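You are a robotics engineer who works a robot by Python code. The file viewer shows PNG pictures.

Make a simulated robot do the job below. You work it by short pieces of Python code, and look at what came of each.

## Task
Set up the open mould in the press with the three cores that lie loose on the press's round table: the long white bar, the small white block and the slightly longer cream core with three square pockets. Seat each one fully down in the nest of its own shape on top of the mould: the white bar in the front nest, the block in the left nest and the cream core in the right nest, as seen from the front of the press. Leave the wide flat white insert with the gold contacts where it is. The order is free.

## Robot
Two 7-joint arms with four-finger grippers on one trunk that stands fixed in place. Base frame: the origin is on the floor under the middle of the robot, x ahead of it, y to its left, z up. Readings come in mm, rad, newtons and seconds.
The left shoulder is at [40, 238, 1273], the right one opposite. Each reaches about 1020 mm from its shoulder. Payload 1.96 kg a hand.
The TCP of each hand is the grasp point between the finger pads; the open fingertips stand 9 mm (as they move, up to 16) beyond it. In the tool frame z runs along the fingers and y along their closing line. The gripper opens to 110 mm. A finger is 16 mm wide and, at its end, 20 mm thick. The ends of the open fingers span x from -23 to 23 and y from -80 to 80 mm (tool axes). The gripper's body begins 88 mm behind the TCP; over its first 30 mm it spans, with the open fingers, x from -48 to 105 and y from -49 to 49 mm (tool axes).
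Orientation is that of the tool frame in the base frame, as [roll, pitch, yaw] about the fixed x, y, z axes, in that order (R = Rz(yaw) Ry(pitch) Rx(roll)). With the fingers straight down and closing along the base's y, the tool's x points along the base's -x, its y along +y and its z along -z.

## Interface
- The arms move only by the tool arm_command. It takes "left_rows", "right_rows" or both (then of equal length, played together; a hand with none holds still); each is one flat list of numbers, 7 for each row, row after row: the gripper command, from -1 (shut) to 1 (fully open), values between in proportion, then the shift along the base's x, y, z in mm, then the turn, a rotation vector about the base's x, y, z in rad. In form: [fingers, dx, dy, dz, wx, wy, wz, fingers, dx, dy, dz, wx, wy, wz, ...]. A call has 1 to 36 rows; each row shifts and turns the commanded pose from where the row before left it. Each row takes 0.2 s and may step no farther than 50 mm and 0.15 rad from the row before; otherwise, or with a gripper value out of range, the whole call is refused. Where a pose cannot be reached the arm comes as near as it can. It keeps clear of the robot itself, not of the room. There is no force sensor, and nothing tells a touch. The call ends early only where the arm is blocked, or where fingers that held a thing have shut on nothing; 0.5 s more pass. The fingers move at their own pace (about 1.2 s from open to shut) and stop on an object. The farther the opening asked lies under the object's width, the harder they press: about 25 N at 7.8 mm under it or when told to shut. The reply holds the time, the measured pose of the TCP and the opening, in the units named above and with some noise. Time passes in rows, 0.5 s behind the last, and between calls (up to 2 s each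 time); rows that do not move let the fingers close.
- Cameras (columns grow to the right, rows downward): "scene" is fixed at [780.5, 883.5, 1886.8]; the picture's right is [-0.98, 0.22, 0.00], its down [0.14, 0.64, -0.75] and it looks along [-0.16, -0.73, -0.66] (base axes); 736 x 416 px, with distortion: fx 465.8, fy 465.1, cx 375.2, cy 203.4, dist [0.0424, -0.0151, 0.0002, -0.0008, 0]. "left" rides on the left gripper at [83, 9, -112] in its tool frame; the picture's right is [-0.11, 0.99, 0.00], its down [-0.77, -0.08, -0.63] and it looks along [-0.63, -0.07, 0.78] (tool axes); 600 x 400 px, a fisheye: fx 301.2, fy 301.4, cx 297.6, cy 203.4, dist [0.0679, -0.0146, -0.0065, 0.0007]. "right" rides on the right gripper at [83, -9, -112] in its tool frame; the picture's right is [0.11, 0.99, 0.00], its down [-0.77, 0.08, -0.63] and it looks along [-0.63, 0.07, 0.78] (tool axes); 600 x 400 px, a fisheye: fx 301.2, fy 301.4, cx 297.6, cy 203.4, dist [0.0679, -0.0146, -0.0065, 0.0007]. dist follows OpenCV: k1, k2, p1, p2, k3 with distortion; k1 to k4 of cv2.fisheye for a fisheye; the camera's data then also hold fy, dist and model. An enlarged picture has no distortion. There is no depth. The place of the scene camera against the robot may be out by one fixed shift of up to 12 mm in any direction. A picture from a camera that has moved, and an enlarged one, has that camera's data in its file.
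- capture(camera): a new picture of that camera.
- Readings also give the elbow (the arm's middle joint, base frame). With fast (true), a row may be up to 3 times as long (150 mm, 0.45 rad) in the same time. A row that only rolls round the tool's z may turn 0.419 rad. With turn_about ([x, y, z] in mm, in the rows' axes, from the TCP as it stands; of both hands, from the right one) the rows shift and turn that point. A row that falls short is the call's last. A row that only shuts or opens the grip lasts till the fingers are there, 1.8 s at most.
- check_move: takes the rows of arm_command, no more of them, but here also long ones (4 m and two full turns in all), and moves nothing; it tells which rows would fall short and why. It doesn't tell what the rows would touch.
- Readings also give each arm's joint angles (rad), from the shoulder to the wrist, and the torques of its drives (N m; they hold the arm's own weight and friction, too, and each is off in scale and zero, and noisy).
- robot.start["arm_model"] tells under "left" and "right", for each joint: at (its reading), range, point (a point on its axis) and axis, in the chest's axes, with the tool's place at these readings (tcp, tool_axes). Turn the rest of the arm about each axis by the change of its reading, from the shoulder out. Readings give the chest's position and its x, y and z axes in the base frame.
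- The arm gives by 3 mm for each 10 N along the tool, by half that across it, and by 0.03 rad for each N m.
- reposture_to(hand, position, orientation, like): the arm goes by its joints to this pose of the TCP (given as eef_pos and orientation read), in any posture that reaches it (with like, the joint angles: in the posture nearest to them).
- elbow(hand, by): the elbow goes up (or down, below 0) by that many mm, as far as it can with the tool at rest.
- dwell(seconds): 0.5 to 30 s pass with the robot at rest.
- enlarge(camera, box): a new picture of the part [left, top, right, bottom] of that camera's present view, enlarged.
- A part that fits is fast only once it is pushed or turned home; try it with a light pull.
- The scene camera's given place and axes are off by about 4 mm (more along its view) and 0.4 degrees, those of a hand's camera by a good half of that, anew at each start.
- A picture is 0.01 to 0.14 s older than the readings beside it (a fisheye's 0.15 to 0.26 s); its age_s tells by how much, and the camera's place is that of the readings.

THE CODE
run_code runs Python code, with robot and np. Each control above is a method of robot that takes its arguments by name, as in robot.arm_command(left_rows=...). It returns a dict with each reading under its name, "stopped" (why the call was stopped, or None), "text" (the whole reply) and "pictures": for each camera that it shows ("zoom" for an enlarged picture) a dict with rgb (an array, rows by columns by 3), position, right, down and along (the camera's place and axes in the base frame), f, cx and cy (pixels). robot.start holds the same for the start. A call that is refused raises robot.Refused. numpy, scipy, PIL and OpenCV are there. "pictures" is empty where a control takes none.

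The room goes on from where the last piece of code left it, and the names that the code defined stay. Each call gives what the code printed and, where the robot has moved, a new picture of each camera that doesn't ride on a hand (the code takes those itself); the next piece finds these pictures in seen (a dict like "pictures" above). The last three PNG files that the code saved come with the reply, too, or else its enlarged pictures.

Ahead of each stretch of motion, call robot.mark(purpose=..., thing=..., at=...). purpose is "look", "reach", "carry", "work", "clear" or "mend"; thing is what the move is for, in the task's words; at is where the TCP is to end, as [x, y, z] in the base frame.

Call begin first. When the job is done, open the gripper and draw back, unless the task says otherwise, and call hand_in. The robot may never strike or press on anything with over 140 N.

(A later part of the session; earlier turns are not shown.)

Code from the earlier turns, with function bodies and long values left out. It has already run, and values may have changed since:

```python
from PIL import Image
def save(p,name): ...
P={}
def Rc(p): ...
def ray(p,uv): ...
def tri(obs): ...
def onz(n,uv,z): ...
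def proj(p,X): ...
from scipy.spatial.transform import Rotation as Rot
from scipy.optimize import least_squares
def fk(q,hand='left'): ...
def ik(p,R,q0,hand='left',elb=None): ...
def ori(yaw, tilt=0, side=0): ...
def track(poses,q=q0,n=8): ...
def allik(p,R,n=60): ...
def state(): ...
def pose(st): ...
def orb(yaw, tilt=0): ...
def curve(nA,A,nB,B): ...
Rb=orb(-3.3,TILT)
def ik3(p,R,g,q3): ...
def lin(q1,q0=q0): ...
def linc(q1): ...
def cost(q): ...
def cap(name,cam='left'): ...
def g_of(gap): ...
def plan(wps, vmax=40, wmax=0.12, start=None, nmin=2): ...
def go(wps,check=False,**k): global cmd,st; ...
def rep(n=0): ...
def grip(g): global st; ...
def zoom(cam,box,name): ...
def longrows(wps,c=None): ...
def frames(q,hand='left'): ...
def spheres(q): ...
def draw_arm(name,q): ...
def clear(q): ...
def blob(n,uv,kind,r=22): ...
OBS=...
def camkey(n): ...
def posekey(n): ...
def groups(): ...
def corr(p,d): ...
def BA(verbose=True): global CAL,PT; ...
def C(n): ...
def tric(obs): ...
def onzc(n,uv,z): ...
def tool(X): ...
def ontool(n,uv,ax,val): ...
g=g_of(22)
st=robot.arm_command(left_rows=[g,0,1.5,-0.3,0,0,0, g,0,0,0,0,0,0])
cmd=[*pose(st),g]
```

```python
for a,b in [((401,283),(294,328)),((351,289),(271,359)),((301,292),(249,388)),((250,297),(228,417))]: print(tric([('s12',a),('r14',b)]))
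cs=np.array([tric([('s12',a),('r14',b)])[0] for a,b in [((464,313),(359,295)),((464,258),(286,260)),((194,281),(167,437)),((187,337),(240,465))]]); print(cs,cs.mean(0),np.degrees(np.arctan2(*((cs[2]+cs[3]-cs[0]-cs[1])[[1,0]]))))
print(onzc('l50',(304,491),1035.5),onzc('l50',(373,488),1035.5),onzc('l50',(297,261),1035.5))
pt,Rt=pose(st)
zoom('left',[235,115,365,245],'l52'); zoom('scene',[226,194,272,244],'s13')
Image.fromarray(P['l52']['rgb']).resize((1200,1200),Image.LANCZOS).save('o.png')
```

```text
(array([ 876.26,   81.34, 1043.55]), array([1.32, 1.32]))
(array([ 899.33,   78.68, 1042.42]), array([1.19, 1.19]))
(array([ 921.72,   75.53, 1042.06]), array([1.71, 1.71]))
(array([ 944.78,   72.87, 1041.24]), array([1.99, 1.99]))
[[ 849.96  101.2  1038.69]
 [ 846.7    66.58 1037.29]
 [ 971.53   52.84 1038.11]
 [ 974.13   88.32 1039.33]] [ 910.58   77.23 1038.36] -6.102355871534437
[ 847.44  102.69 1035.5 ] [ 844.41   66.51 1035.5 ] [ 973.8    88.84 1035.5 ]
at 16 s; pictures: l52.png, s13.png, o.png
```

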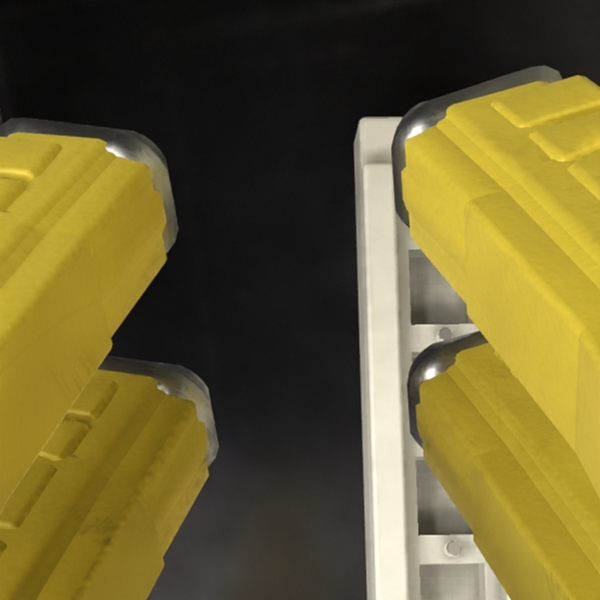

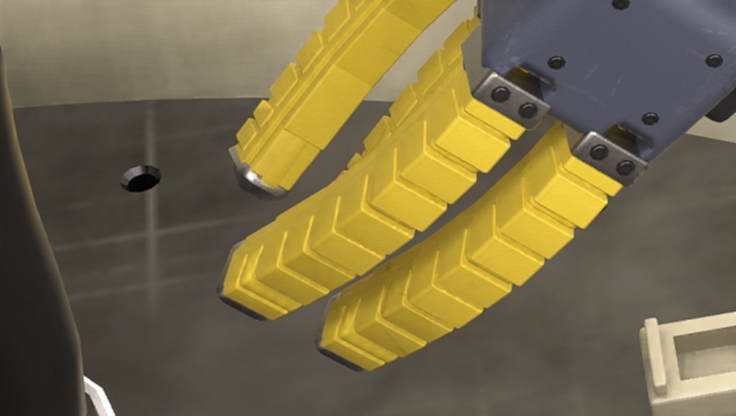

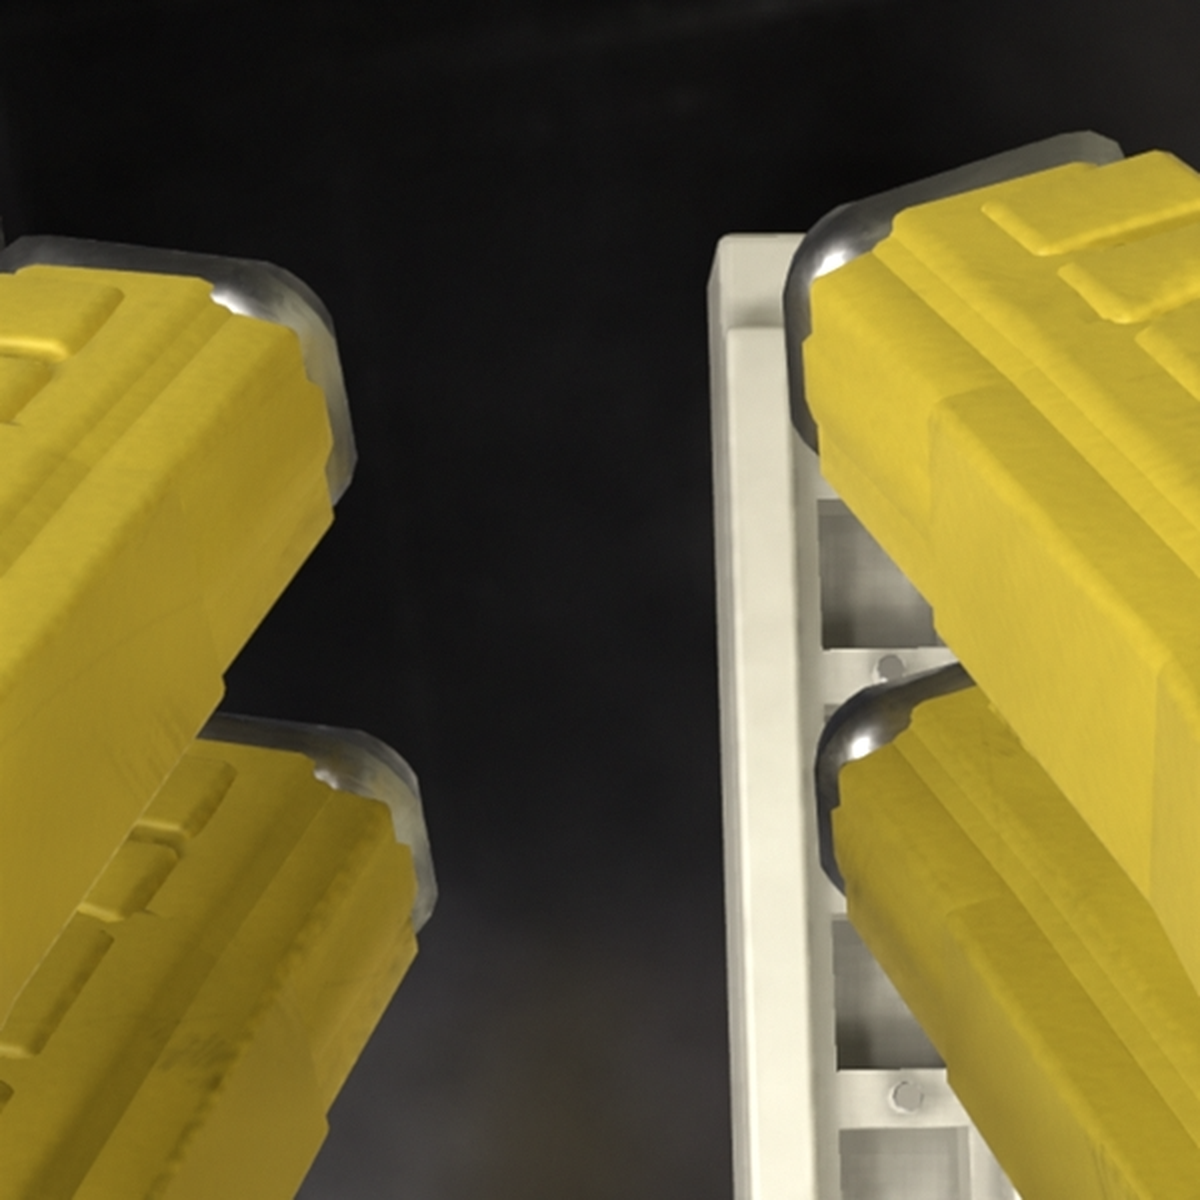

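```python
def stereo(n,a,b):
    A=np.zeros((3,3));bb=np.zeros(3)
    for uv,dx in [(a,0),(b,30)]:
        o,d=ray(C(n),uv); o=tool(o)+[dx,0,0]; d=d@Rt; M=np.eye(3)-np.outer(d,d);A+=M;bb+=M@o
    return np.linalg.solve(A,bb)
for a,b in [((804,342),(832,808)),((318,385),(410,845)),((809,400),(835,848)),((331,445),(418,885)),((812,284),(840,768)),((295,331),(388,803)),((897,212),(915,706)),((209,282),(310,757)),((333,518),(416,950)),((224,690),(328,1125)),((938,402),(953,910))]:
    print(stereo('l52',np.array(a)/2,np.array(b)/2))
for uv,xv in [((1160,150),23),((1090,130),22),((850,203),21),((785,300),19),((792,420),11)]: print(uv,ontool('l52',np.array(uv)/2,0,xv))
for uv,xv in [((228,150),22),((240,185),20),((272,199),10),((218,292),22),((256,320),8),((317,347),-8),((357,372),-22)]: print(uv,ontool('s13',uv,0,xv))
for t in [10,15,18,20,22,25,28,30]:
  for x in [865,875,885,895,905,915]:
    w=np.array([x,78-(x-909)*0.11,1043])-228*orb(-6.2,t)[:,2]; print(t,x,np.linalg.norm(w-[40,238.3,1273]).round(1),end='; ')
  print()
```

```text
[16.3  13.06  6.64]
[ 17.26 -11.07   5.33]
[12.14 13.16  8.05]
[ 12.63 -11.35   7.25]
[20.14 13.58  5.39]
[ 20.19 -11.82   5.65]
[22.51 17.98  7.33]
[ 21.99 -16.09   8.17]
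[  9.73 -11.68   4.85]
[  8.52 -16.24  -7.72]
[21.03 18.32 -8.22]
(1160, 150) [23.   31.06 10.14]
(1090, 130) [22.   28.42 15.18]
(850, 203) [21.   15.99 11.79]
(785, 300) [19.   12.27  6.15]
(792, 420) [11.   12.28  8.14]
(228, 150) [22.   28.62 14.47]
(240, 185) [20.   12.88 10.7 ]
(272, 199) [10.   14.35 10.85]
(218, 292) [ 22.   -26.46  13.66]
(256, 320) [  8.   -24.9   17.24]
(317, 347) [ -8.   -28.07  13.28]
(357, 372) [-22.   -27.01  15.33]
10 865 800.1; 10 875 810.1; 10 885 820.1; 10 895 830.2; 10 905 840.2; 10 915 850.2; 
15 865 780.8; 15 875 790.8; 15 885 800.8; 15 895 810.8; 15 905 820.9; 15 915 830.9; 
18 865 769.4; 18 875 779.4; 18 885 789.5; 18 895 799.5; 18 905 809.5; 18 915 819.5; 
20 865 762.0; 20 875 772.0; 20 885 782.0; 20 895 792.0; 20 905 802.1; 20 915 812.1; 
22 865 754.6; 22 875 764.6; 22 885 774.7; 22 895 784.7; 22 905 794.7; 22 915 804.7; 
25 865 743.9; 25 875 753.9; 25 885 763.9; 25 895 773.9; 25 905 783.9; 25 915 794.0; 
28 865 733.4; 28 875 743.4; 28 885 753.4; 28 895 763.5; 28 905 773.5; 28 915 783.5; 
30 865 726.7; 30 875 736.7; 30 885 746.7; 30 895 756.7; 30 905 766.7; 30 915 776.7;
at 16 s; pictures: none, as the robot has not moved
```

```python
TILT=38; Rb=orb(-6.2,TILT)
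robot.mark(purpose='mend',thing='long white bar',at=[915,77,1048])
go([((908,78.5,1080),Rb,g_of(54))],vmax=32)
zoom('left',[170,30,450,310],'l60'); print(clear(np.array(st['left_joint angles'])))
Image.fromarray(P['l60']['rgb']).resize((1200,1200),Image.LANCZOS).save('l60.png')
```

```text
rows 6 stopped None t 17.7 pos [ 907.7   78.  1080.8] err [-0.3 -0.5  0.8] rot err deg [ 0.27  0.16 -0.02] gap 52.7
  q [ 1.75  0.12 -2.12  0.85 -1.76  0.89  0.52] tau [31.42 -0.81  7.31 -5.74 -0.64 -0.89 -0.06] elbow [480.6, 264.5, 1334.0]
{'FR': 51, 'BR': 133, 'FL': 278, 'BL': 371, 'mould': 98}
at 18 s; pictures: scene, l60.png
```

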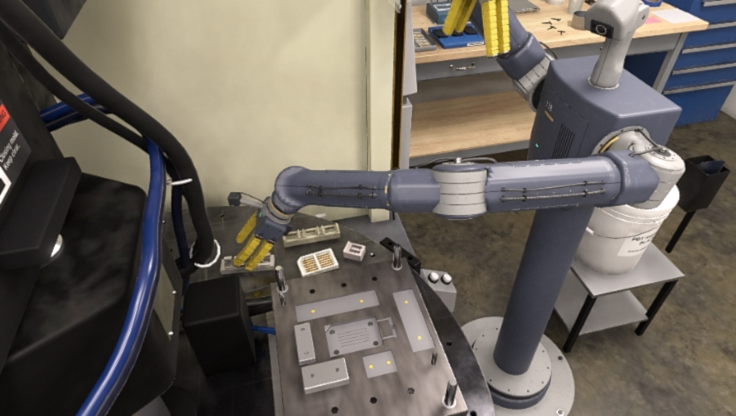

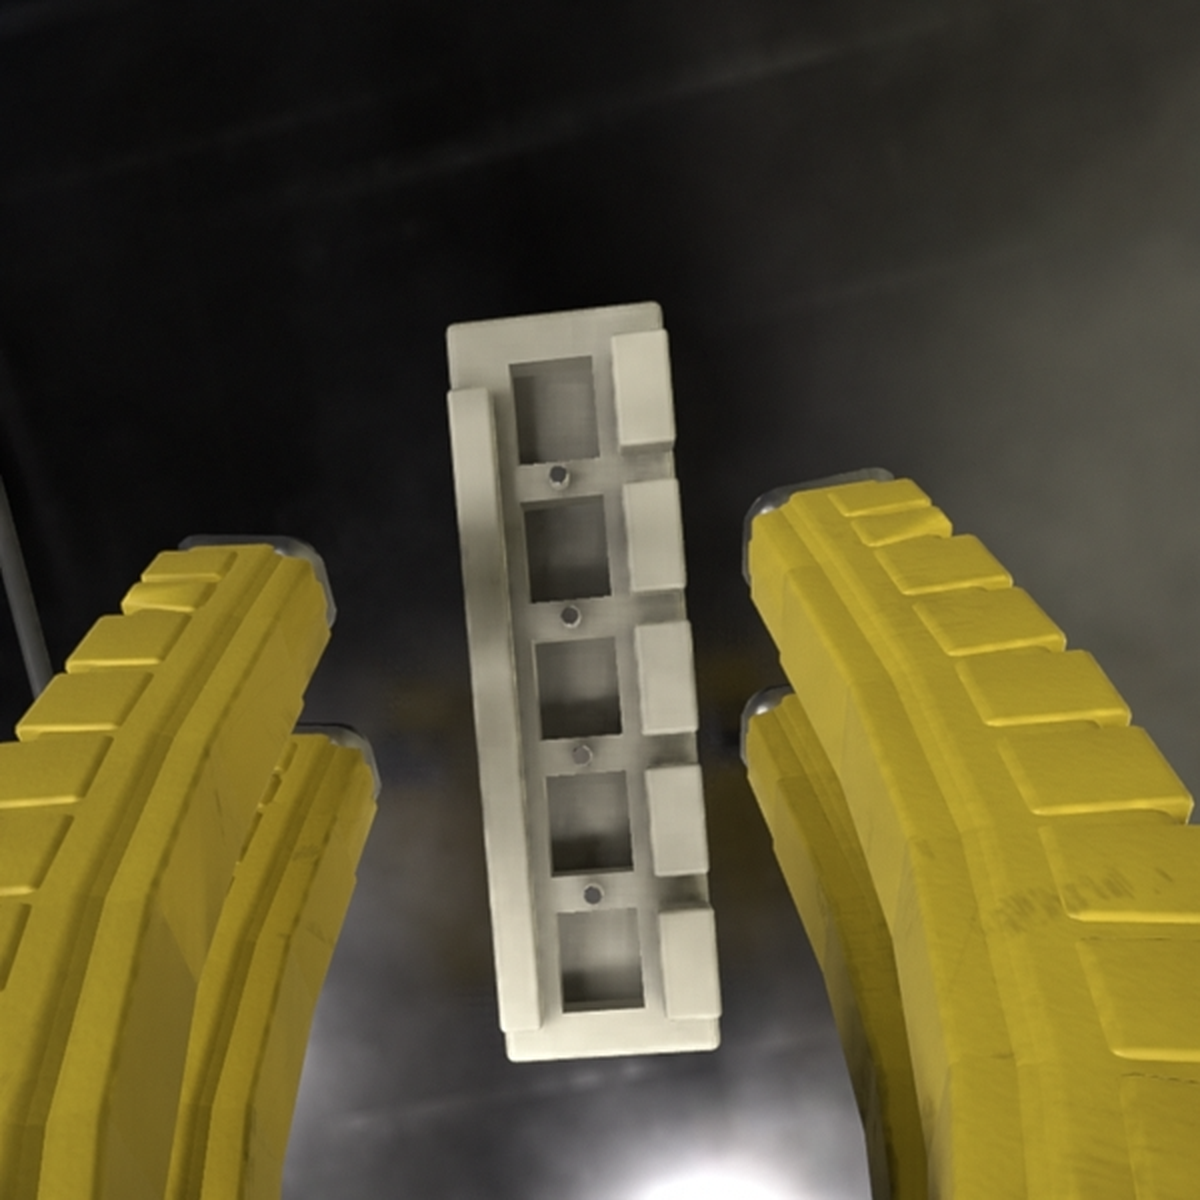

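```python
pt,Rt=pose(st)
for zt in [1034,1036,1038]:
    cs=np.array([onzc('l60',(np.array(uv)-0.5)/2,zt) for uv in [(508,1063),(721,1050),(660,300),(445,325)]]); print(zt,cs.mean(0),np.linalg.norm(cs-np.roll(cs,1,0),axis=1),np.degrees(np.arctan2(*((cs[2]+cs[3]-cs[0]-cs[1])[[1,0]]))))
for uv,xv in [((743,545),15),((332,590),15),((741,738),-15),((378,770),-15)]:
    x=ontool('l60',(np.array(uv)-0.5)/2,0,xv); print(x,pt+Rt@x)
```

```text
1034 [ 912.82   74.47 1034.  ] [126.56  36.45 126.75  36.47] -6.238877813935173
1036 [ 912.73   74.43 1036.  ] [125.19  36.05 125.39  36.08] -6.238877813935176
1038 [ 912.63   74.38 1038.  ] [123.83  35.66 124.02  35.69] -6.23887781393517
[15.   25.76 12.43] [ 924.27   50.29 1080.06]
[ 15.   -26.79  10.93] [ 929.04  102.61 1081.48]
[-15.    25.6   11.19] [ 899.98   53.17 1062.65]
[-15.   -26.86  10.81] [ 905.43  105.34 1063.18]
at 18 s; pictures: none, as the robot has not moved
```

```python
robot.mark(purpose='mend',thing='long white bar',at=[919,73.7,1047])
go([((919,73.7,1046.9),Rb,cmd[2])],vmax=16)
zoom('left',[170,30,450,310],'l61')
g=g_of(24); grip(g)
zoom('left',[170,30,450,310],'l62'); zoom('scene',[215,235,285,285],'s14')
```

```text
rows 3 stopped None t 18.8 pos [ 918.7   71.5 1046.8] err [-0.3 -2.2 -0.1] rot err deg [0.22 0.1  0.17] gap 52.7
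  q [ 1.68  0.08 -2.11  0.75 -1.75  0.87  0.48] tau [31.74 -0.52  6.48 -5.66 -0.55 -0.91 -0.1 ] elbow [482.9, 245.3, 1303.1]
rows 1 stopped None t 19.7 pos [ 917.7   72.7 1048.9] err [-1.3 -1.   2. ] rot err deg [0.22 0.1  0.17] gap 34.5
  q [ 1.68  0.08 -2.11  0.76 -1.75  0.87  0.48] tau [30.03 -0.17  6.01 -5.42 -0.34 -0.54 -0.19] elbow [485.1, 247.3, 1303.8]
at 20 s; pictures: scene, l61.png, l62.png, s14.png
```

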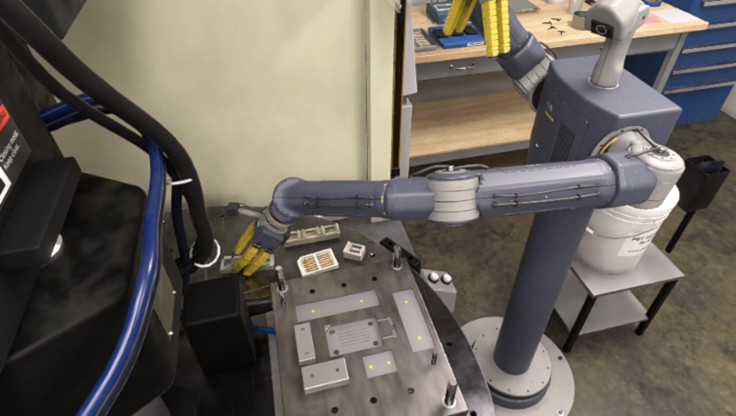

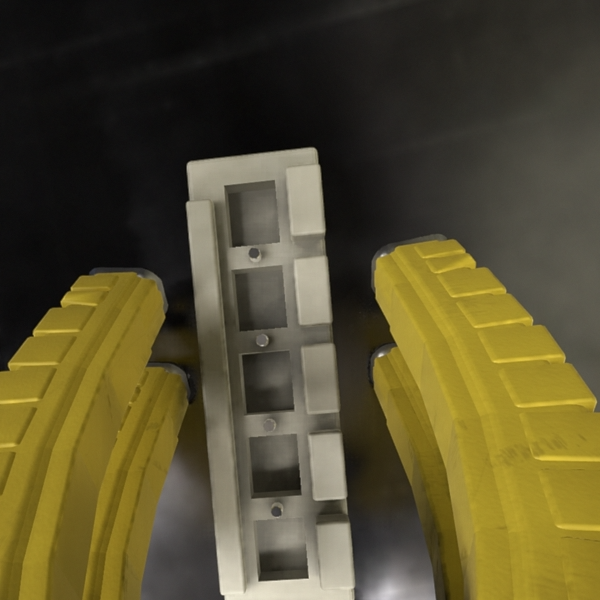

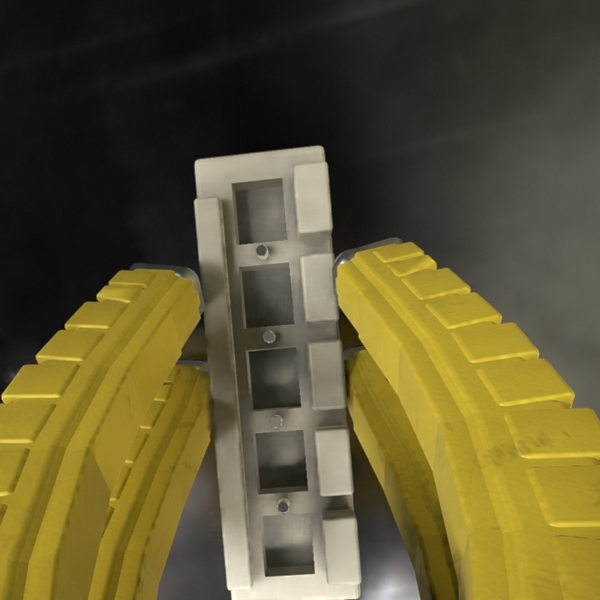

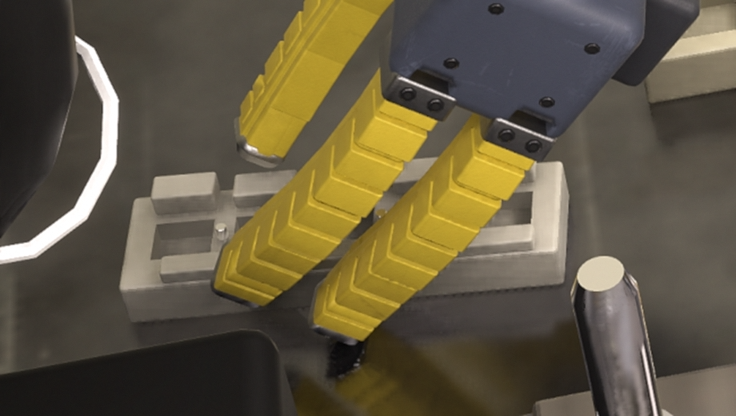

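```python
robot.mark(purpose='carry',thing='long white bar',at=[607,416,1214])
go([((915,74,1074),Rb,g)],vmax=10)
zoom('left',[170,30,450,310],'l63'); zoom('scene',[215,225,285,285],'s15')
```

```text
rows 4 stopped None t 20.9 pos [ 914.    72.  1073.3] err [-1.  -2.  -0.7] rot err deg [0.22 0.1  0.17] gap 34.5
  q [ 1.72  0.09 -2.11  0.8  -1.75  0.9   0.48] tau [31.91 -1.27  7.32 -6.65 -0.57 -0.92 -0.09] elbow [481.2, 252.1, 1321.8]
at 21 s; pictures: scene, l63.png, s15.png
```

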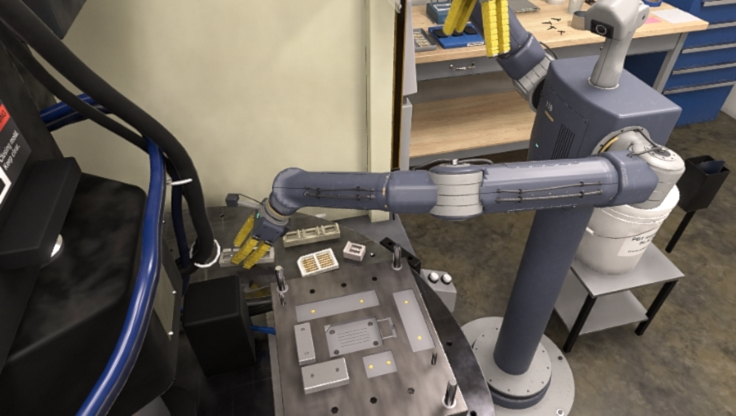

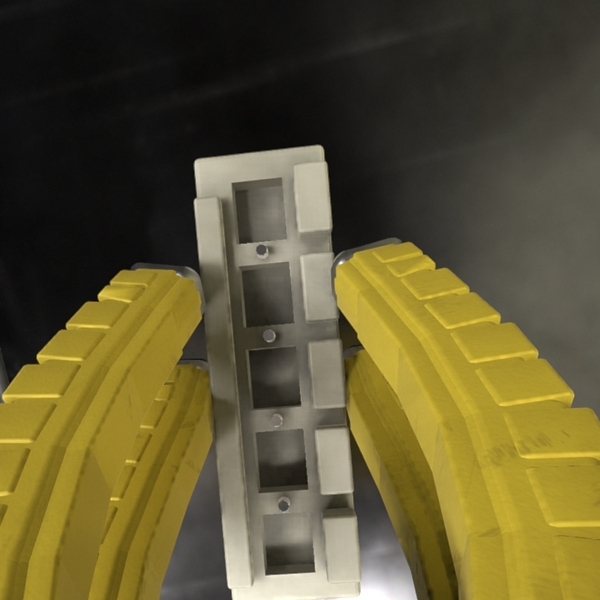

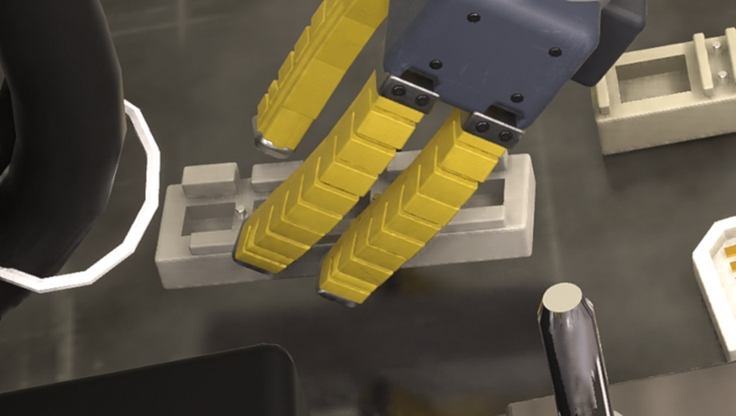

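```python
print(np.mean([PT[k] for k in ['F1','F2','F3','F4']],0),PT['dFR'],PT['dFL'])
Rp=orb(-88.6,TILT)
W=[((875,80,1180),orb(-9,TILT),g),((780,140,1300),orb(-28,TILT),g),((660,310,1322),orb(-66,TILT),g),((609,410,1285),orb(-87,TILT),g),((606.6,416.7,1236),Rp,g)]
go(W,check=True,vmax=36)
go(W,vmax=36)
cap('l70'); zoom('left',[150,50,450,350],'l71'); zoom('scene',[370,265,470,365],'s16')
```

```text
[ 606.66  421.91 1191.04] [ 607.61  383.14 1187.05] [ 605.81  460.56 1187.19]
21 every row is in reach
rows 21 stopped None t 25.6 pos [ 607.2  415.  1236.4] err [ 0.6 -1.7  0.4] rot err deg [0.18 0.08 0.08] gap 34.5
  q [ 2.05  1.05 -1.96  1.33 -1.27  1.78 -1.85] tau [20.65 -9.24 10.47 -2.74  1.3   0.42 -0.1 ] elbow [263.4, 606.7, 1376.8]
at 26 s; pictures: scene, l70.png, l71.png, s16.png
```

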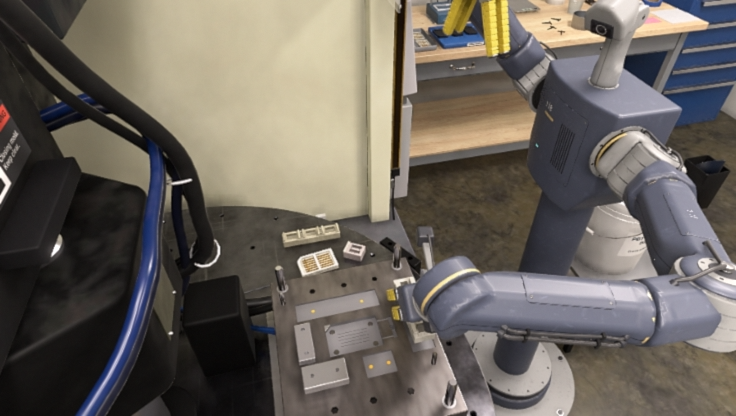

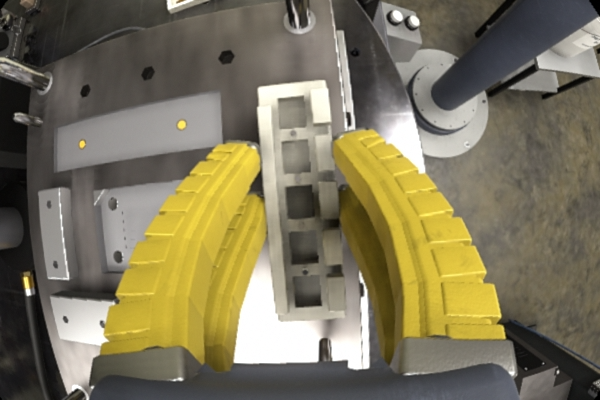

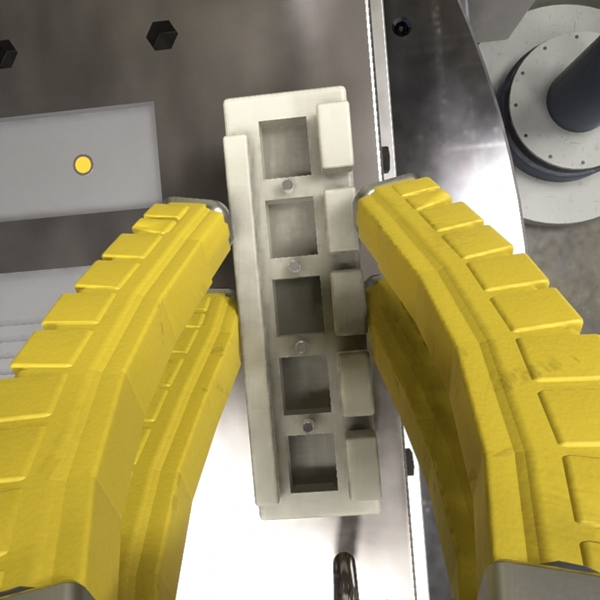

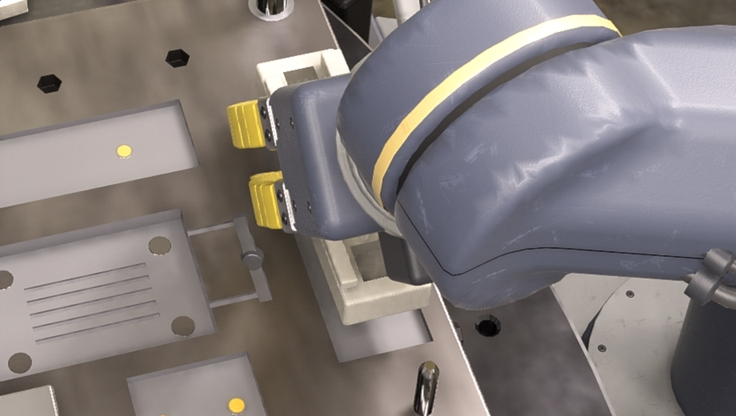

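```python
yawM=np.arctan2(*(PT['dRb']-PT['dRf']+PT['hex3']-PT['hex1'])[[1,0]]); RM=Rot.from_euler('z',yawM).as_matrix(); OM=PT['hex2']+RM@[0,120,0]
print(np.degrees(yawM),OM)
for k in PT:
    if k[0] in 'dFRL' or k[:3]=='hex': print(k,(PT[k]-OM)@RM)
zoom('left',[130,35,250,155],'l72'); zoom('left',[40,65,160,185],'l73'); zoom('left',[235,65,365,195],'l74'); zoom('left',[245,215,375,345],'l75'); zoom('scene',[385,278,445,312],'s17'); zoom('scene',[390,322,450,356],'s18')
Image.fromarray(np.hstack([P['l73']['rgb'],P['l72']['rgb']])).save('o1.png');Image.fromarray(np.hstack([P['l74']['rgb'],P['l75']['rgb']])).save('o2.png');Image.fromarray(np.vstack([P['s17']['rgb'],P['s18']['rgb']])).save('o3.png')
```

```text
1.1287619752660596 [ 710.57  441.12 1190.93]
dFR [-104.08  -55.95   -3.88]
dFL [-104.36   21.49   -3.73]
dRf [-25.09 -78.05  -3.81]
dRb [ 64.97 -78.08  -3.71]
dLf [-40.32  52.92  -3.63]
dLb [-10.24  52.98  -3.64]
hex1 [ -60.   -120.08   -0.01]
hex2 [   0. -120.    0.]
hex3 [  59.86 -120.05    0.06]
F1 [-123.97  -81.74   -0.05]
F2 [-124.12   47.14   -0.02]
F3 [-84.54  47.27   0.05]
F4 [-84.44 -81.33   0.47]
R1 [-55.02 -96.88  -0.21]
R2 [-54.87 -59.27  -0.11]
R3 [ 94.84 -59.05  -0.08]
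R4 [ 94.59 -96.7   -0.26]
L1 [-50.45  33.     0.34]
L2 [-50.06  72.91   0.  ]
L3 [-0.49 73.05  0.35]
L4 [-0.23 33.17  0.5 ]
at 26 s; pictures: o1.png, o2.png, o3.png
```

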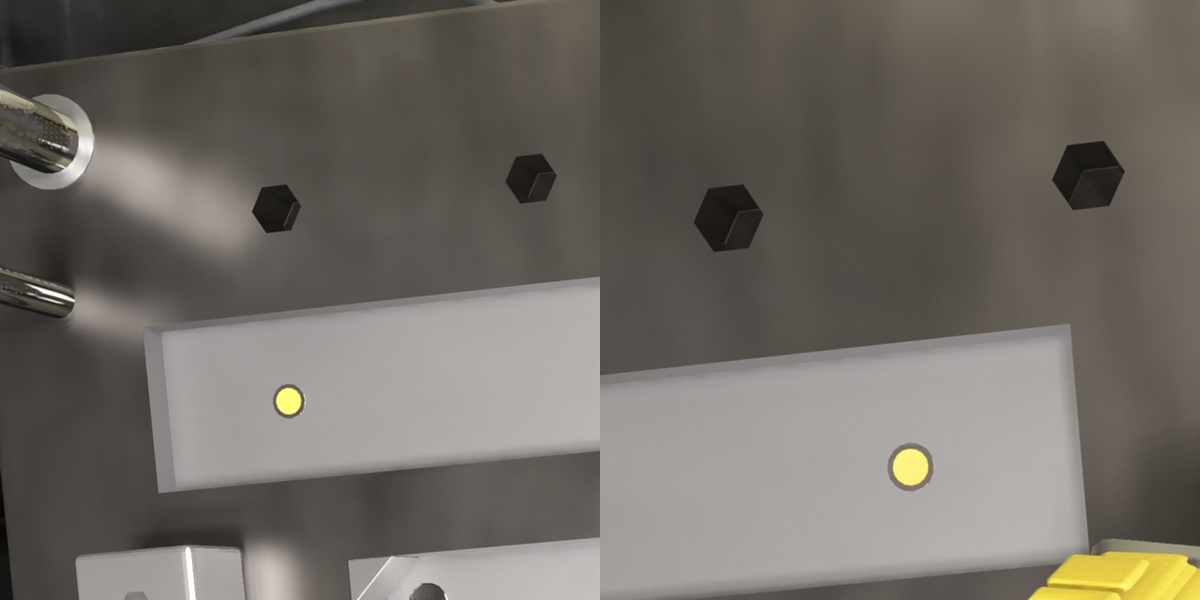

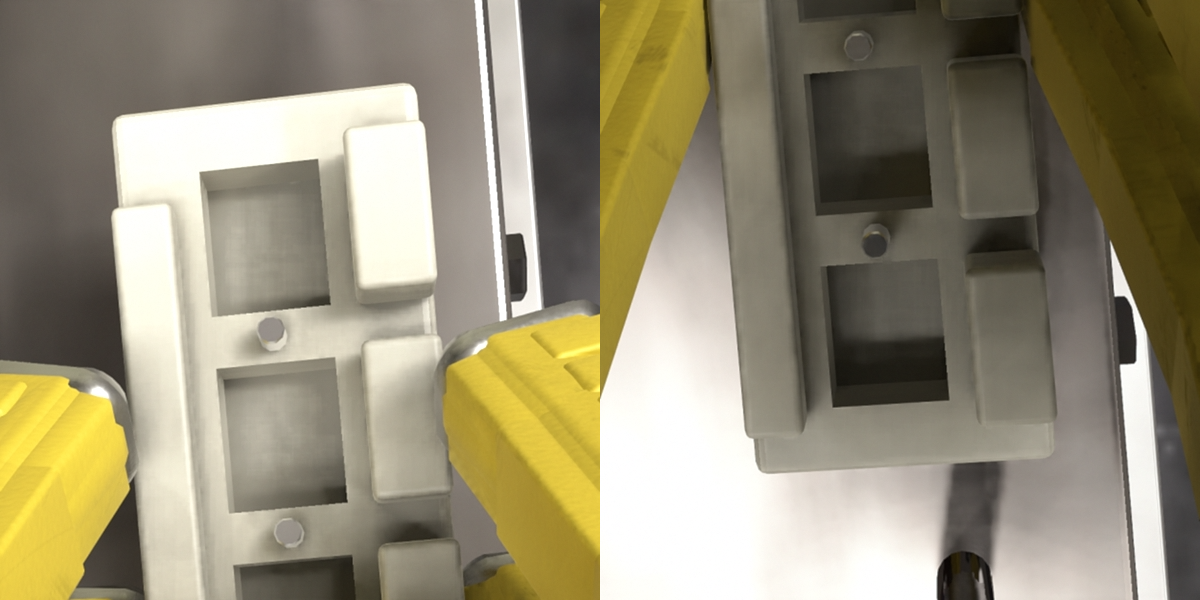

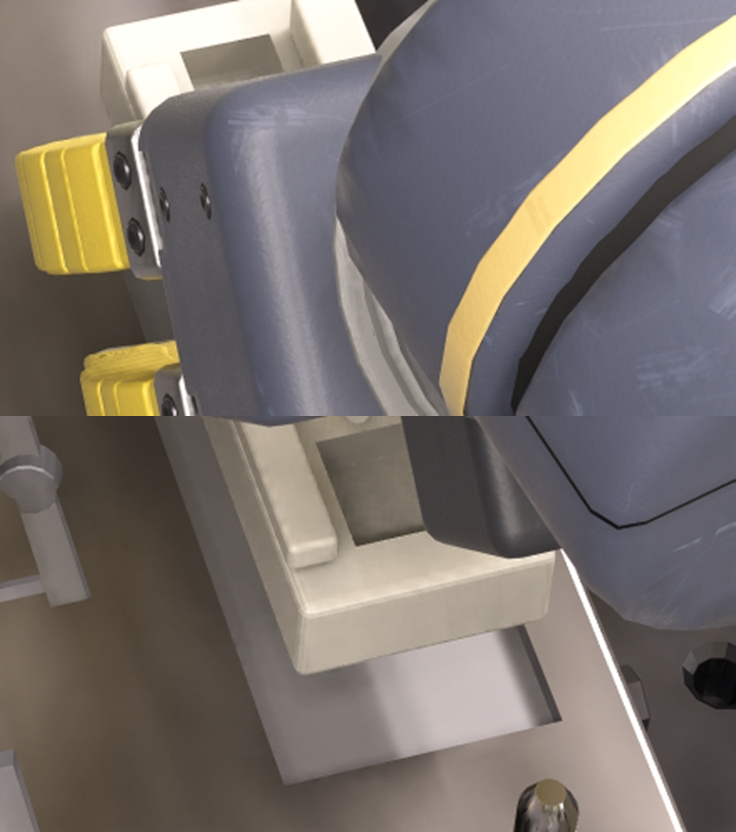

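```python
OBS['hex3'].append(('l73',(276.5,208.5))); OBS['hex2']+= [('l73',(531,178.5)),('l72',(128.5,218))]; OBS['hex1'].append(('l72',(488.5,175.5)))
OBS['dRb'].append(('l73',blob('l73',(288,400),'y'))); OBS['dRf'].append(('l72',blob('l72',(310,466),'y',30)))
OBS['R4'].append(('l73',(142.5,327))); OBS['R3'].append(('l73',(159,492.5))); OBS['R1'].append(('l72',(470,323)))
OBS['F2'].append(('s18',(563,304))); OBS['F3'].append(('s18',(285,369)))
OBS['k1']=[('l75',(233,407)),('s18',(355,130))]
OBS['k1b']=[('l75',(220.5,265.5)),('s18',(317,25))]
OBS['k3']=[('l74',(200,171.5)),('s17',(178,52))]
OBS['k4']=[('l74',(318,159)),('s17',(269,35))]
from scipy.sparse import lil_matrix
def BA(verbose=False,vs=(0.9,0.0025)):
    global CAL,PT,VC,RM,OM
    G,idx=groups(); keys=list(OBS); X0=np.array([tric(OBS[k])[0] for k in keys]); ng=len(G)
    sig=np.r_[[7]*3,[0.007]*3,[2]*3,[0.004]*3,[2]*3,[0.004]*3,np.tile([vs[0]]*3+[vs[1]]*3,ng)]
    names=sorted({n for o in OBS.values() for n,_ in o}); ni={n:i for i,n in enumerate(names)}
    R0s=np.array([Rc(P[n]) for n in names]); T0=np.array([P[n]['position'] for n in names]); K=np.array([[P[n]['f'],P[n]['cx'],P[n]['cy']] for n in names])
    L=[(i,ni[n],*uv) for i,k in enumerate(keys) for n,uv in OBS[k]]; I=np.array([l[0] for l in L]);J=np.array([l[1] for l in L]);UV=np.array([l[2:] for l in L])
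    def f(x):
        c=x[:len(sig)]*sig; X=x[len(sig):].reshape(-1,3); D={'s':c[:6],'l':c[6:12],'r':c[12:18]}
        d=np.array([D[n[0]]+(c[18+6*idx[n]:24+6*idx[n]] if n in idx else 0) for n in names])
        T=T0+np.einsum('nij,nj->ni',R0s,d[:,:3]); R=R0s@Rot.from_rotvec(d[:,3:]).as_matrix()
        q=np.einsum('ni,nij->nj',X[I]-T[J],R[J]); e=K[J,1:]+K[J,:1]*q[:,:2]/q[:,2:]-UV
        return np.r_[e.ravel()/0.7,x[:len(sig)]]
    s=least_squares(f,np.r_[np.zeros(len(sig)),X0.ravel()],loss='soft_l1',f_scale=2,max_nfev=60)
    c=s.x[:len(sig)]*sig; CAL={'s':c[:6],'l':c[6:12],'r':c[12:18]}; PT=dict(zip(keys,s.x[len(sig):].reshape(-1,3)))
    VC=[(G[i],c[18+6*i:24+6*i]) for i in range(ng)]
    e=s.fun[:2*len(L)].reshape(-1,2)*0.7
    for l,ee in zip(L,e):
        if np.linalg.norm(ee)>1.5: print('  res',keys[l[0]],names[l[1]],ee)
    for k,v in CAL.items(): print(k,v[:3],np.degrees(v[3:]))
    for a,v in VC: print(' view',a,v[:3],np.degrees(v[3:]))
    yawM=np.arctan2(*(PT['dRb']-PT['dRf']+PT['hex3']-PT['hex1'])[[1,0]]); RM=Rot.from_euler('z',yawM).as_matrix(); OM=PT['hex2']+RM@[0,120,0]
    print('rms',np.sqrt(np.mean(s.fun**2)),'mould',np.degrees(yawM),OM)
def M(X): return (X-OM)@RM
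def CV(n):
    d=CAL[n[0]].copy()
    for a,v in VC:
        if np.linalg.norm(a-P[n]['position'])<2: d=d+v; break
    return corr(P[n],d)
def onzv(n,uv,z):
    o,d=ray(CV(n),uv);return o+d*(z-o[2])/d[2]
BA()
for k in ['F1','F2','F3','F4','dFR','dFL','k1','k1b','k3','k4']: print(k,M(PT[k]))
zn,zf=PT['k1'][2],(PT['k3'][2]+PT['k4'][2])/2
cs=np.array([M(onzv('l75',(157,474),zn)),M(onzv('l75',(456,458),zn)),M(onzv('l74',(416,82),zf)),M(onzv('l74',(111,117),zf))]); print(cs,cs.mean(0))
```

```text
res R2 s3 [ 1.1  -2.18]
  res pin1 s2 [-1.45 -0.62]
s [-2.85 -0.49 -2.2 ] [0.16 0.39 0.3 ]
l [-1.71  0.35  0.85] [-0.01 -0.04  0.07]
r [-0.84  0.31 -1.17] [ 0.03 -0.07 -0.21]
 view [ 319.1  376.3 1488.5] [0.1  0.05 0.12] [ 0.06  0.01 -0.  ]
 view [ 515.   364.5 1436.6] [-0.31  0.22 -0.02] [-0.04 -0.15  0.01]
 view [ 709.3  119.2 1391.8] [0.97 0.43 0.31] [-0.    0.04 -0.08]
 view [ 928.    92.9 1231.8] [-1.02 -0.29 -0.86] [-0.   -0.01  0.03]
 view [ 597.7  417.2 1375.9] [-0.08 -0.34  0.55] [-0.02  0.08  0.07]
rms 0.5767483635156164 mould 1.2239254416536127 [ 710.71  441.36 1189.89]
F1 [-123.87  -81.61   -0.08]
F2 [-124.03   47.29    0.17]
F3 [-84.26  47.35   0.12]
F4 [-84.33 -81.27   0.42]
dFR [-103.93  -55.83   -3.92]
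dFL [-104.1    21.63   -3.73]
k1 [-96.17  35.04  34.35]
k1b [-96.2   18.04  34.34]
k3 [-95.63 -74.48  33.08]
k4 [-109.64  -74.5    32.87]
[[ -86.43   42.62   34.35]
 [-122.12   42.63   34.35]
 [-121.7   -82.15   32.97]
 [ -85.67  -81.93   32.97]] [-103.98  -19.71   33.66]
at 26 s; pictures: none, as the robot has not moved
```

```python
pA,RA=pose(st); barT=(OM+cs@RM.T-pA)@RA   # bar top corners in the tool frame
def barM(T=None):
    p,R=pose(st); c=M(p+(barT if T is None else T)@R.T); return c,c.mean(0)
Rp=orb(-88.85,38.65)
go([(cmd[0]+[-0.1,2.3,-17.0],Rp,g)],vmax=10)
print(*barM())
zoom('left',[150,50,450,350],'l80'); zoom('scene',[390,322,450,356],'s19')
```

```text
rows 2 stopped None t 26.3 pos [ 607.3  417.3 1219.2] err [ 0.8 -1.7  0.2] rot err deg [0.32 0.12 0.24] gap 34.5
  q [ 2.02  1.06 -1.95  1.34 -1.26  1.76 -1.86] tau [19.98 -8.59 11.08 -3.08  1.33  0.23 -0.13] elbow [264.4, 610.0, 1369.7]
[[ -86.18   44.77   16.54]
 [-121.88   44.85   16.56]
 [-121.65  -79.94   16.31]
 [ -85.63  -79.78   16.28]] [-103.83  -17.52   16.42]
at 26 s; pictures: scene, l80.png, s19.png
```

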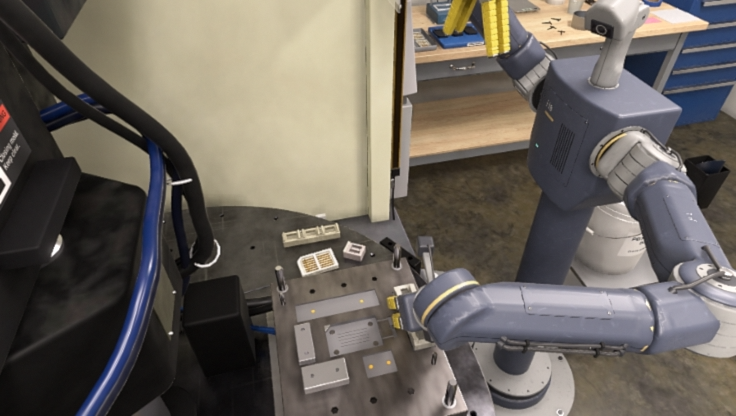

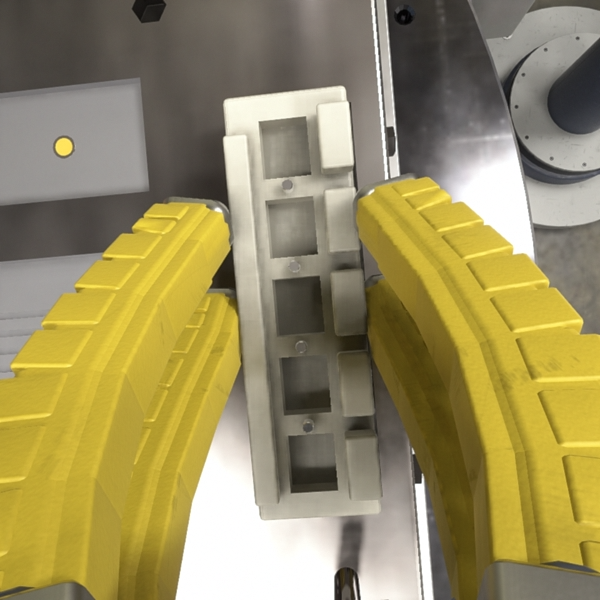

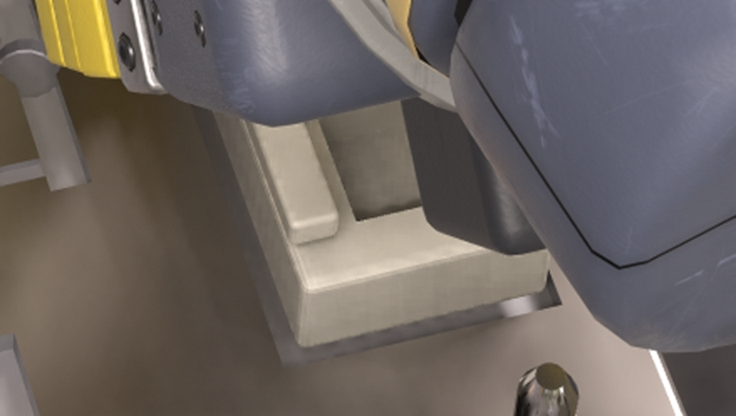

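```python
go([(cmd[0]+[-0.2,0,-5.5],Rp,g)],vmax=4)
print(*barM())
zoom('scene',[390,322,450,356],'s20')
if pose(st)[0][2]-cmd[0][2]<2.5:
    robot.mark(purpose='clear',thing='long white bar',at=[607,440,1260])
    grip(g_of(50))
zoom('left',[150,50,450,350],'l81'); zoom('scene',[390,322,450,356],'s21')
```

```text
rows 2 stopped None t 26.9 pos [ 606.4  418.2 1216.8] err [ 0.1 -0.8  3.3] rot err deg [ 0.15 -0.11 -0.15] gap 34.5
  q [ 2.02  1.06 -1.95  1.34 -1.26  1.76 -1.87] tau [18.53 -8.66  9.47 -1.25  0.75  0.52  0.  ] elbow [259.6, 609.7, 1364.4]
[[ -86.56   45.53   14.01]
 [-122.25   45.85   13.89]
 [-122.88  -78.94   14.01]
 [ -86.85  -79.02   14.13]] [-104.63  -16.64   14.01]
at 27 s; pictures: scene, s20.png, l81.png, s21.png
```

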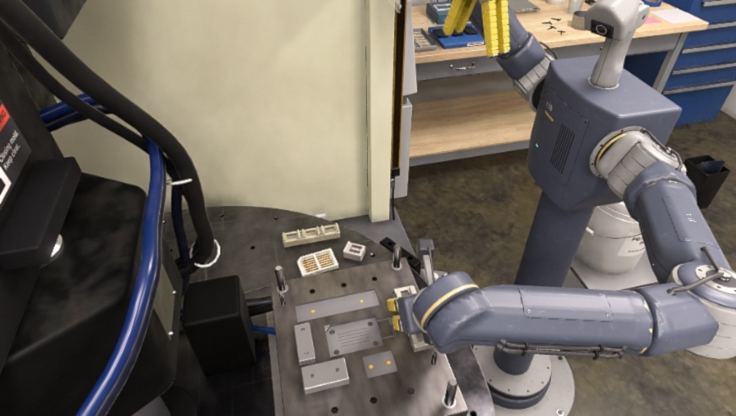

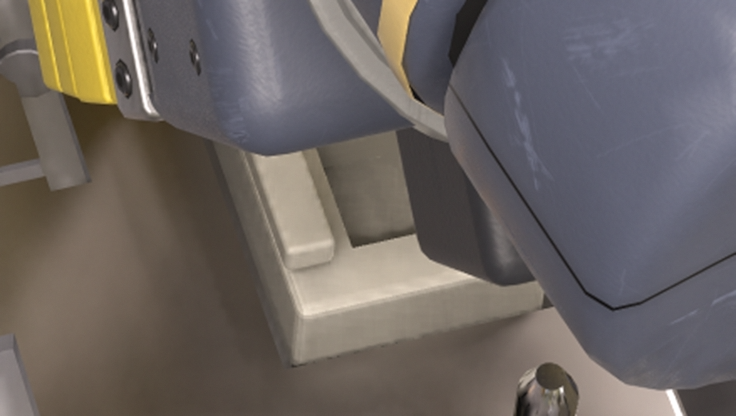

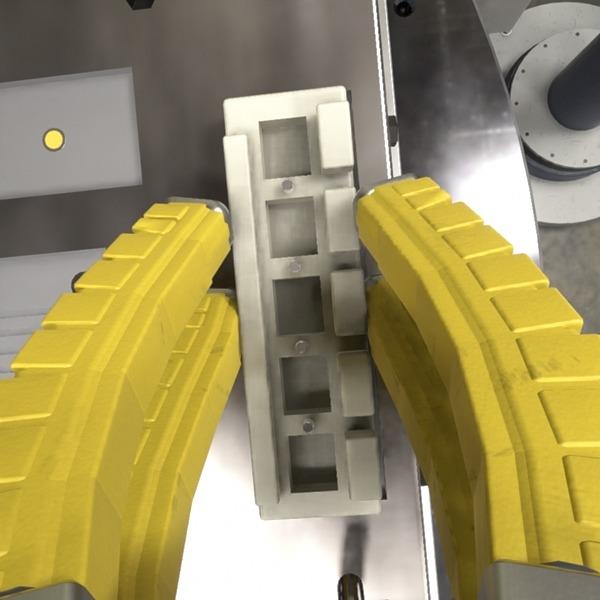

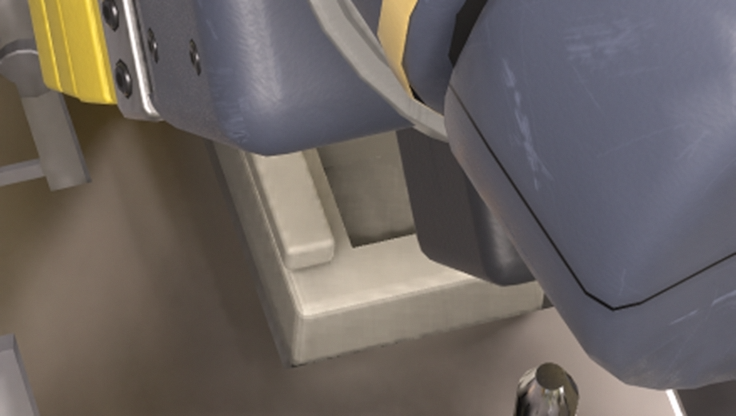

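```python
zoom('left',[100,20,230,150],'l82'); zoom('left',[25,55,145,175],'l83'); zoom('left',[235,65,365,195],'l84'); zoom('left',[245,215,375,345],'l85'); zoom('scene',[385,278,445,312],'s22')
Image.fromarray(np.hstack([P['l83']['rgb'],P['l82']['rgb']])).save('o1.png');Image.fromarray(np.hstack([P['l84']['rgb'],P['l85']['rgb']])).save('o2.png');save(P['s22'],'s22.png')
```

```text
at 27 s; pictures: o1.png, o2.png, s22.png
```

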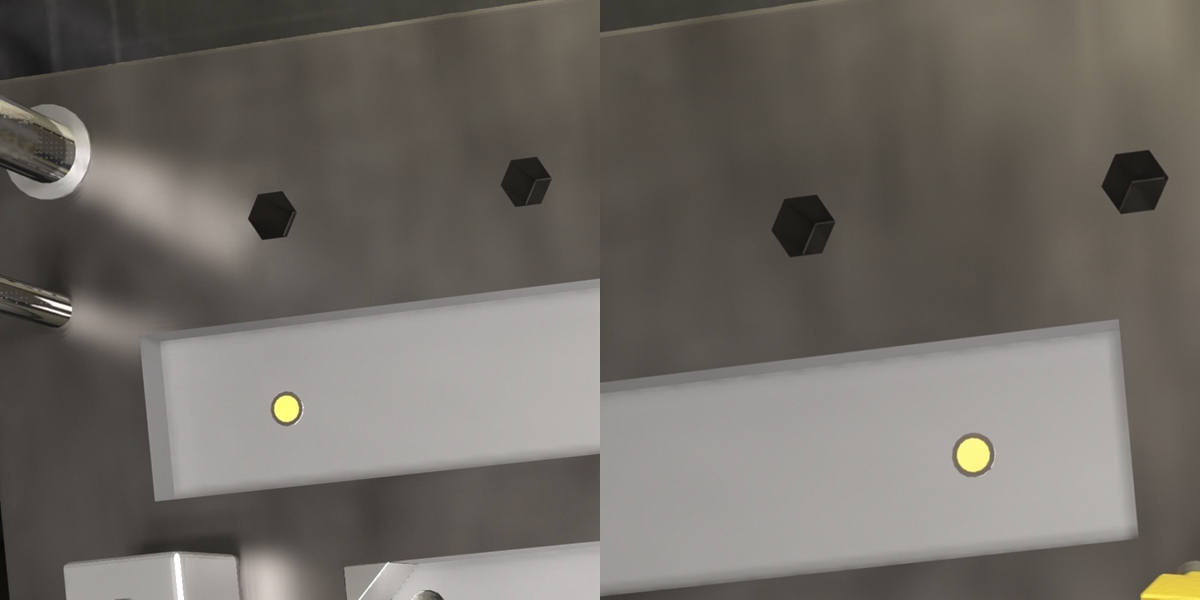

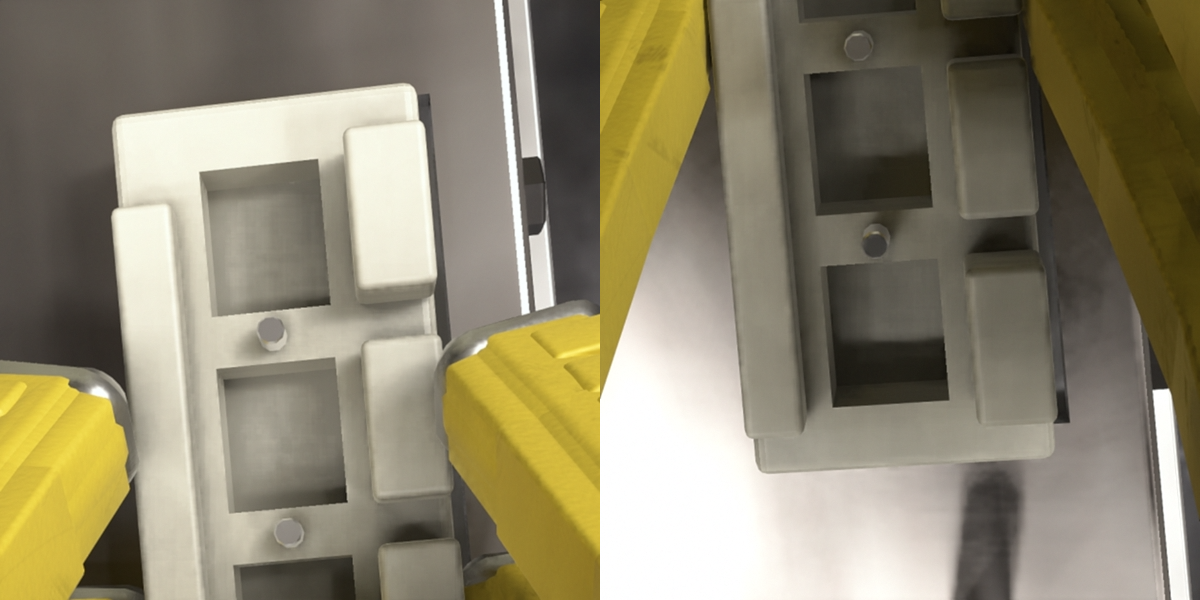

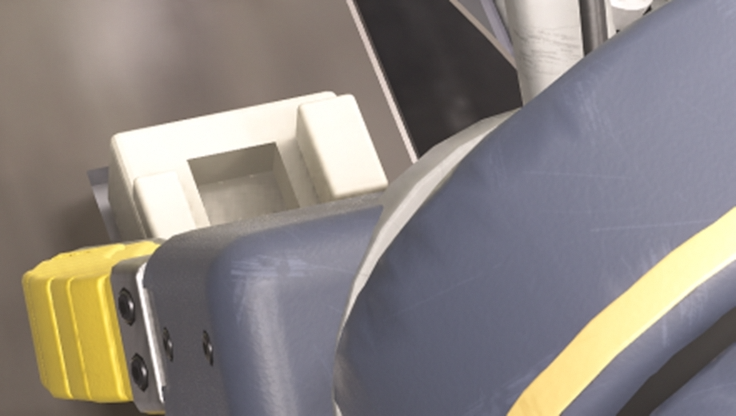

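```python
OBS['hex3'].append(('l83',(272,215))); OBS['hex2']+= [('l83',(526,181.5)),('l82',(203,225.5))]; OBS['hex1'].append(('l82',(535,181.5)))
OBS['dRb'].append(('l83',blob('l83',(286,408),'y'))); OBS['dRf'].append(('l82',blob('l82',(372,455),'y',30)))
OBS['R4'].append(('l83',(139,337))); OBS['R3'].append(('l83',(155,501))); OBS['R1'].append(('l82',(519,319))); OBS['R2'].append(('l82',(538.5,538)))
OBS['F1'].append(('l84',(430,93.5))); OBS['F2'].append(('l85',(470,422.5))); OBS['F4'].append(('s22',(86,169)))
OBS['m1']=[('l85',(233,407)),('s21',(352,246.5))]
OBS['m3']=[('l84',(200,171.5)),('s22',(187,159))]
OBS['m4']=[('l84',(318,159)),('s22',(275.5,142))]
BA()
for k in ['F1','F2','F3','F4','m1','m3','m4']: print(k,M(PT[k]))
zn,zf=PT['m1'][2],(PT['m3'][2]+PT['m4'][2])/2
cs=np.array([M(onzv('l85',(157,474),zn)),M(onzv('l85',(456,458),zn)),M(onzv('l84',(416,82),zf)),M(onzv('l84',(111,117),zf))]); print(cs,cs.mean(0))
```

```text
res R2 s3 [ 1.64 -1.75]
  res R2 l13 [-1.18  1.49]
  res L1 l11 [ 0.77 -1.37]
  res pin1 s2 [-1.52 -0.65]
  res m4 s22 [-1.83 -0.56]
s [-3.08 -0.93 -2.08] [0.13 0.4  0.29]
l [-1.75  0.42  0.9 ] [ 0.02 -0.04  0.08]
r [-0.85  0.31 -1.18] [ 0.02 -0.06 -0.19]
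 view [ 319.1  376.3 1488.5] [0.14 0.05 0.16] [0.02 0.02 0.02]
 view [ 515.   364.5 1436.6] [-0.3   0.29 -0.04] [-0.05 -0.17  0.04]
 view [ 709.3  119.2 1391.8] [1.07 0.42 0.2 ] [-0.02  0.01 -0.08]
 view [ 928.    92.9 1231.8] [-1.12 -0.29 -0.91] [-0.   -0.02  0.03]
 view [ 597.7  417.2 1375.9] [ 0.03 -0.52  0.45] [-0.09  0.04  0.06]
 view [ 597.6  423.  1354.2] [-0.17  0.12  0.24] [ 0.17  0.09 -0.03]
rms 0.6778361214289647 mould 1.2041670241133353 [ 710.71  441.4  1190.05]
F1 [-124.12  -81.35    0.06]
F2 [-124.01   47.22    0.29]
F3 [-84.22  47.26   0.19]
F4 [-84.09 -81.47   0.41]
m1 [-95.51  38.85  12.75]
m3 [-95.89 -69.77  13.84]
m4 [-109.72  -69.76   13.57]
[[ -85.59   46.23   12.75]
 [-121.09   46.5    12.75]
 [-121.63  -77.31   13.71]
 [ -85.94  -77.41   13.71]] [-103.56  -15.5    13.23]
at 27 s; pictures: none, as the robot has not moved
```

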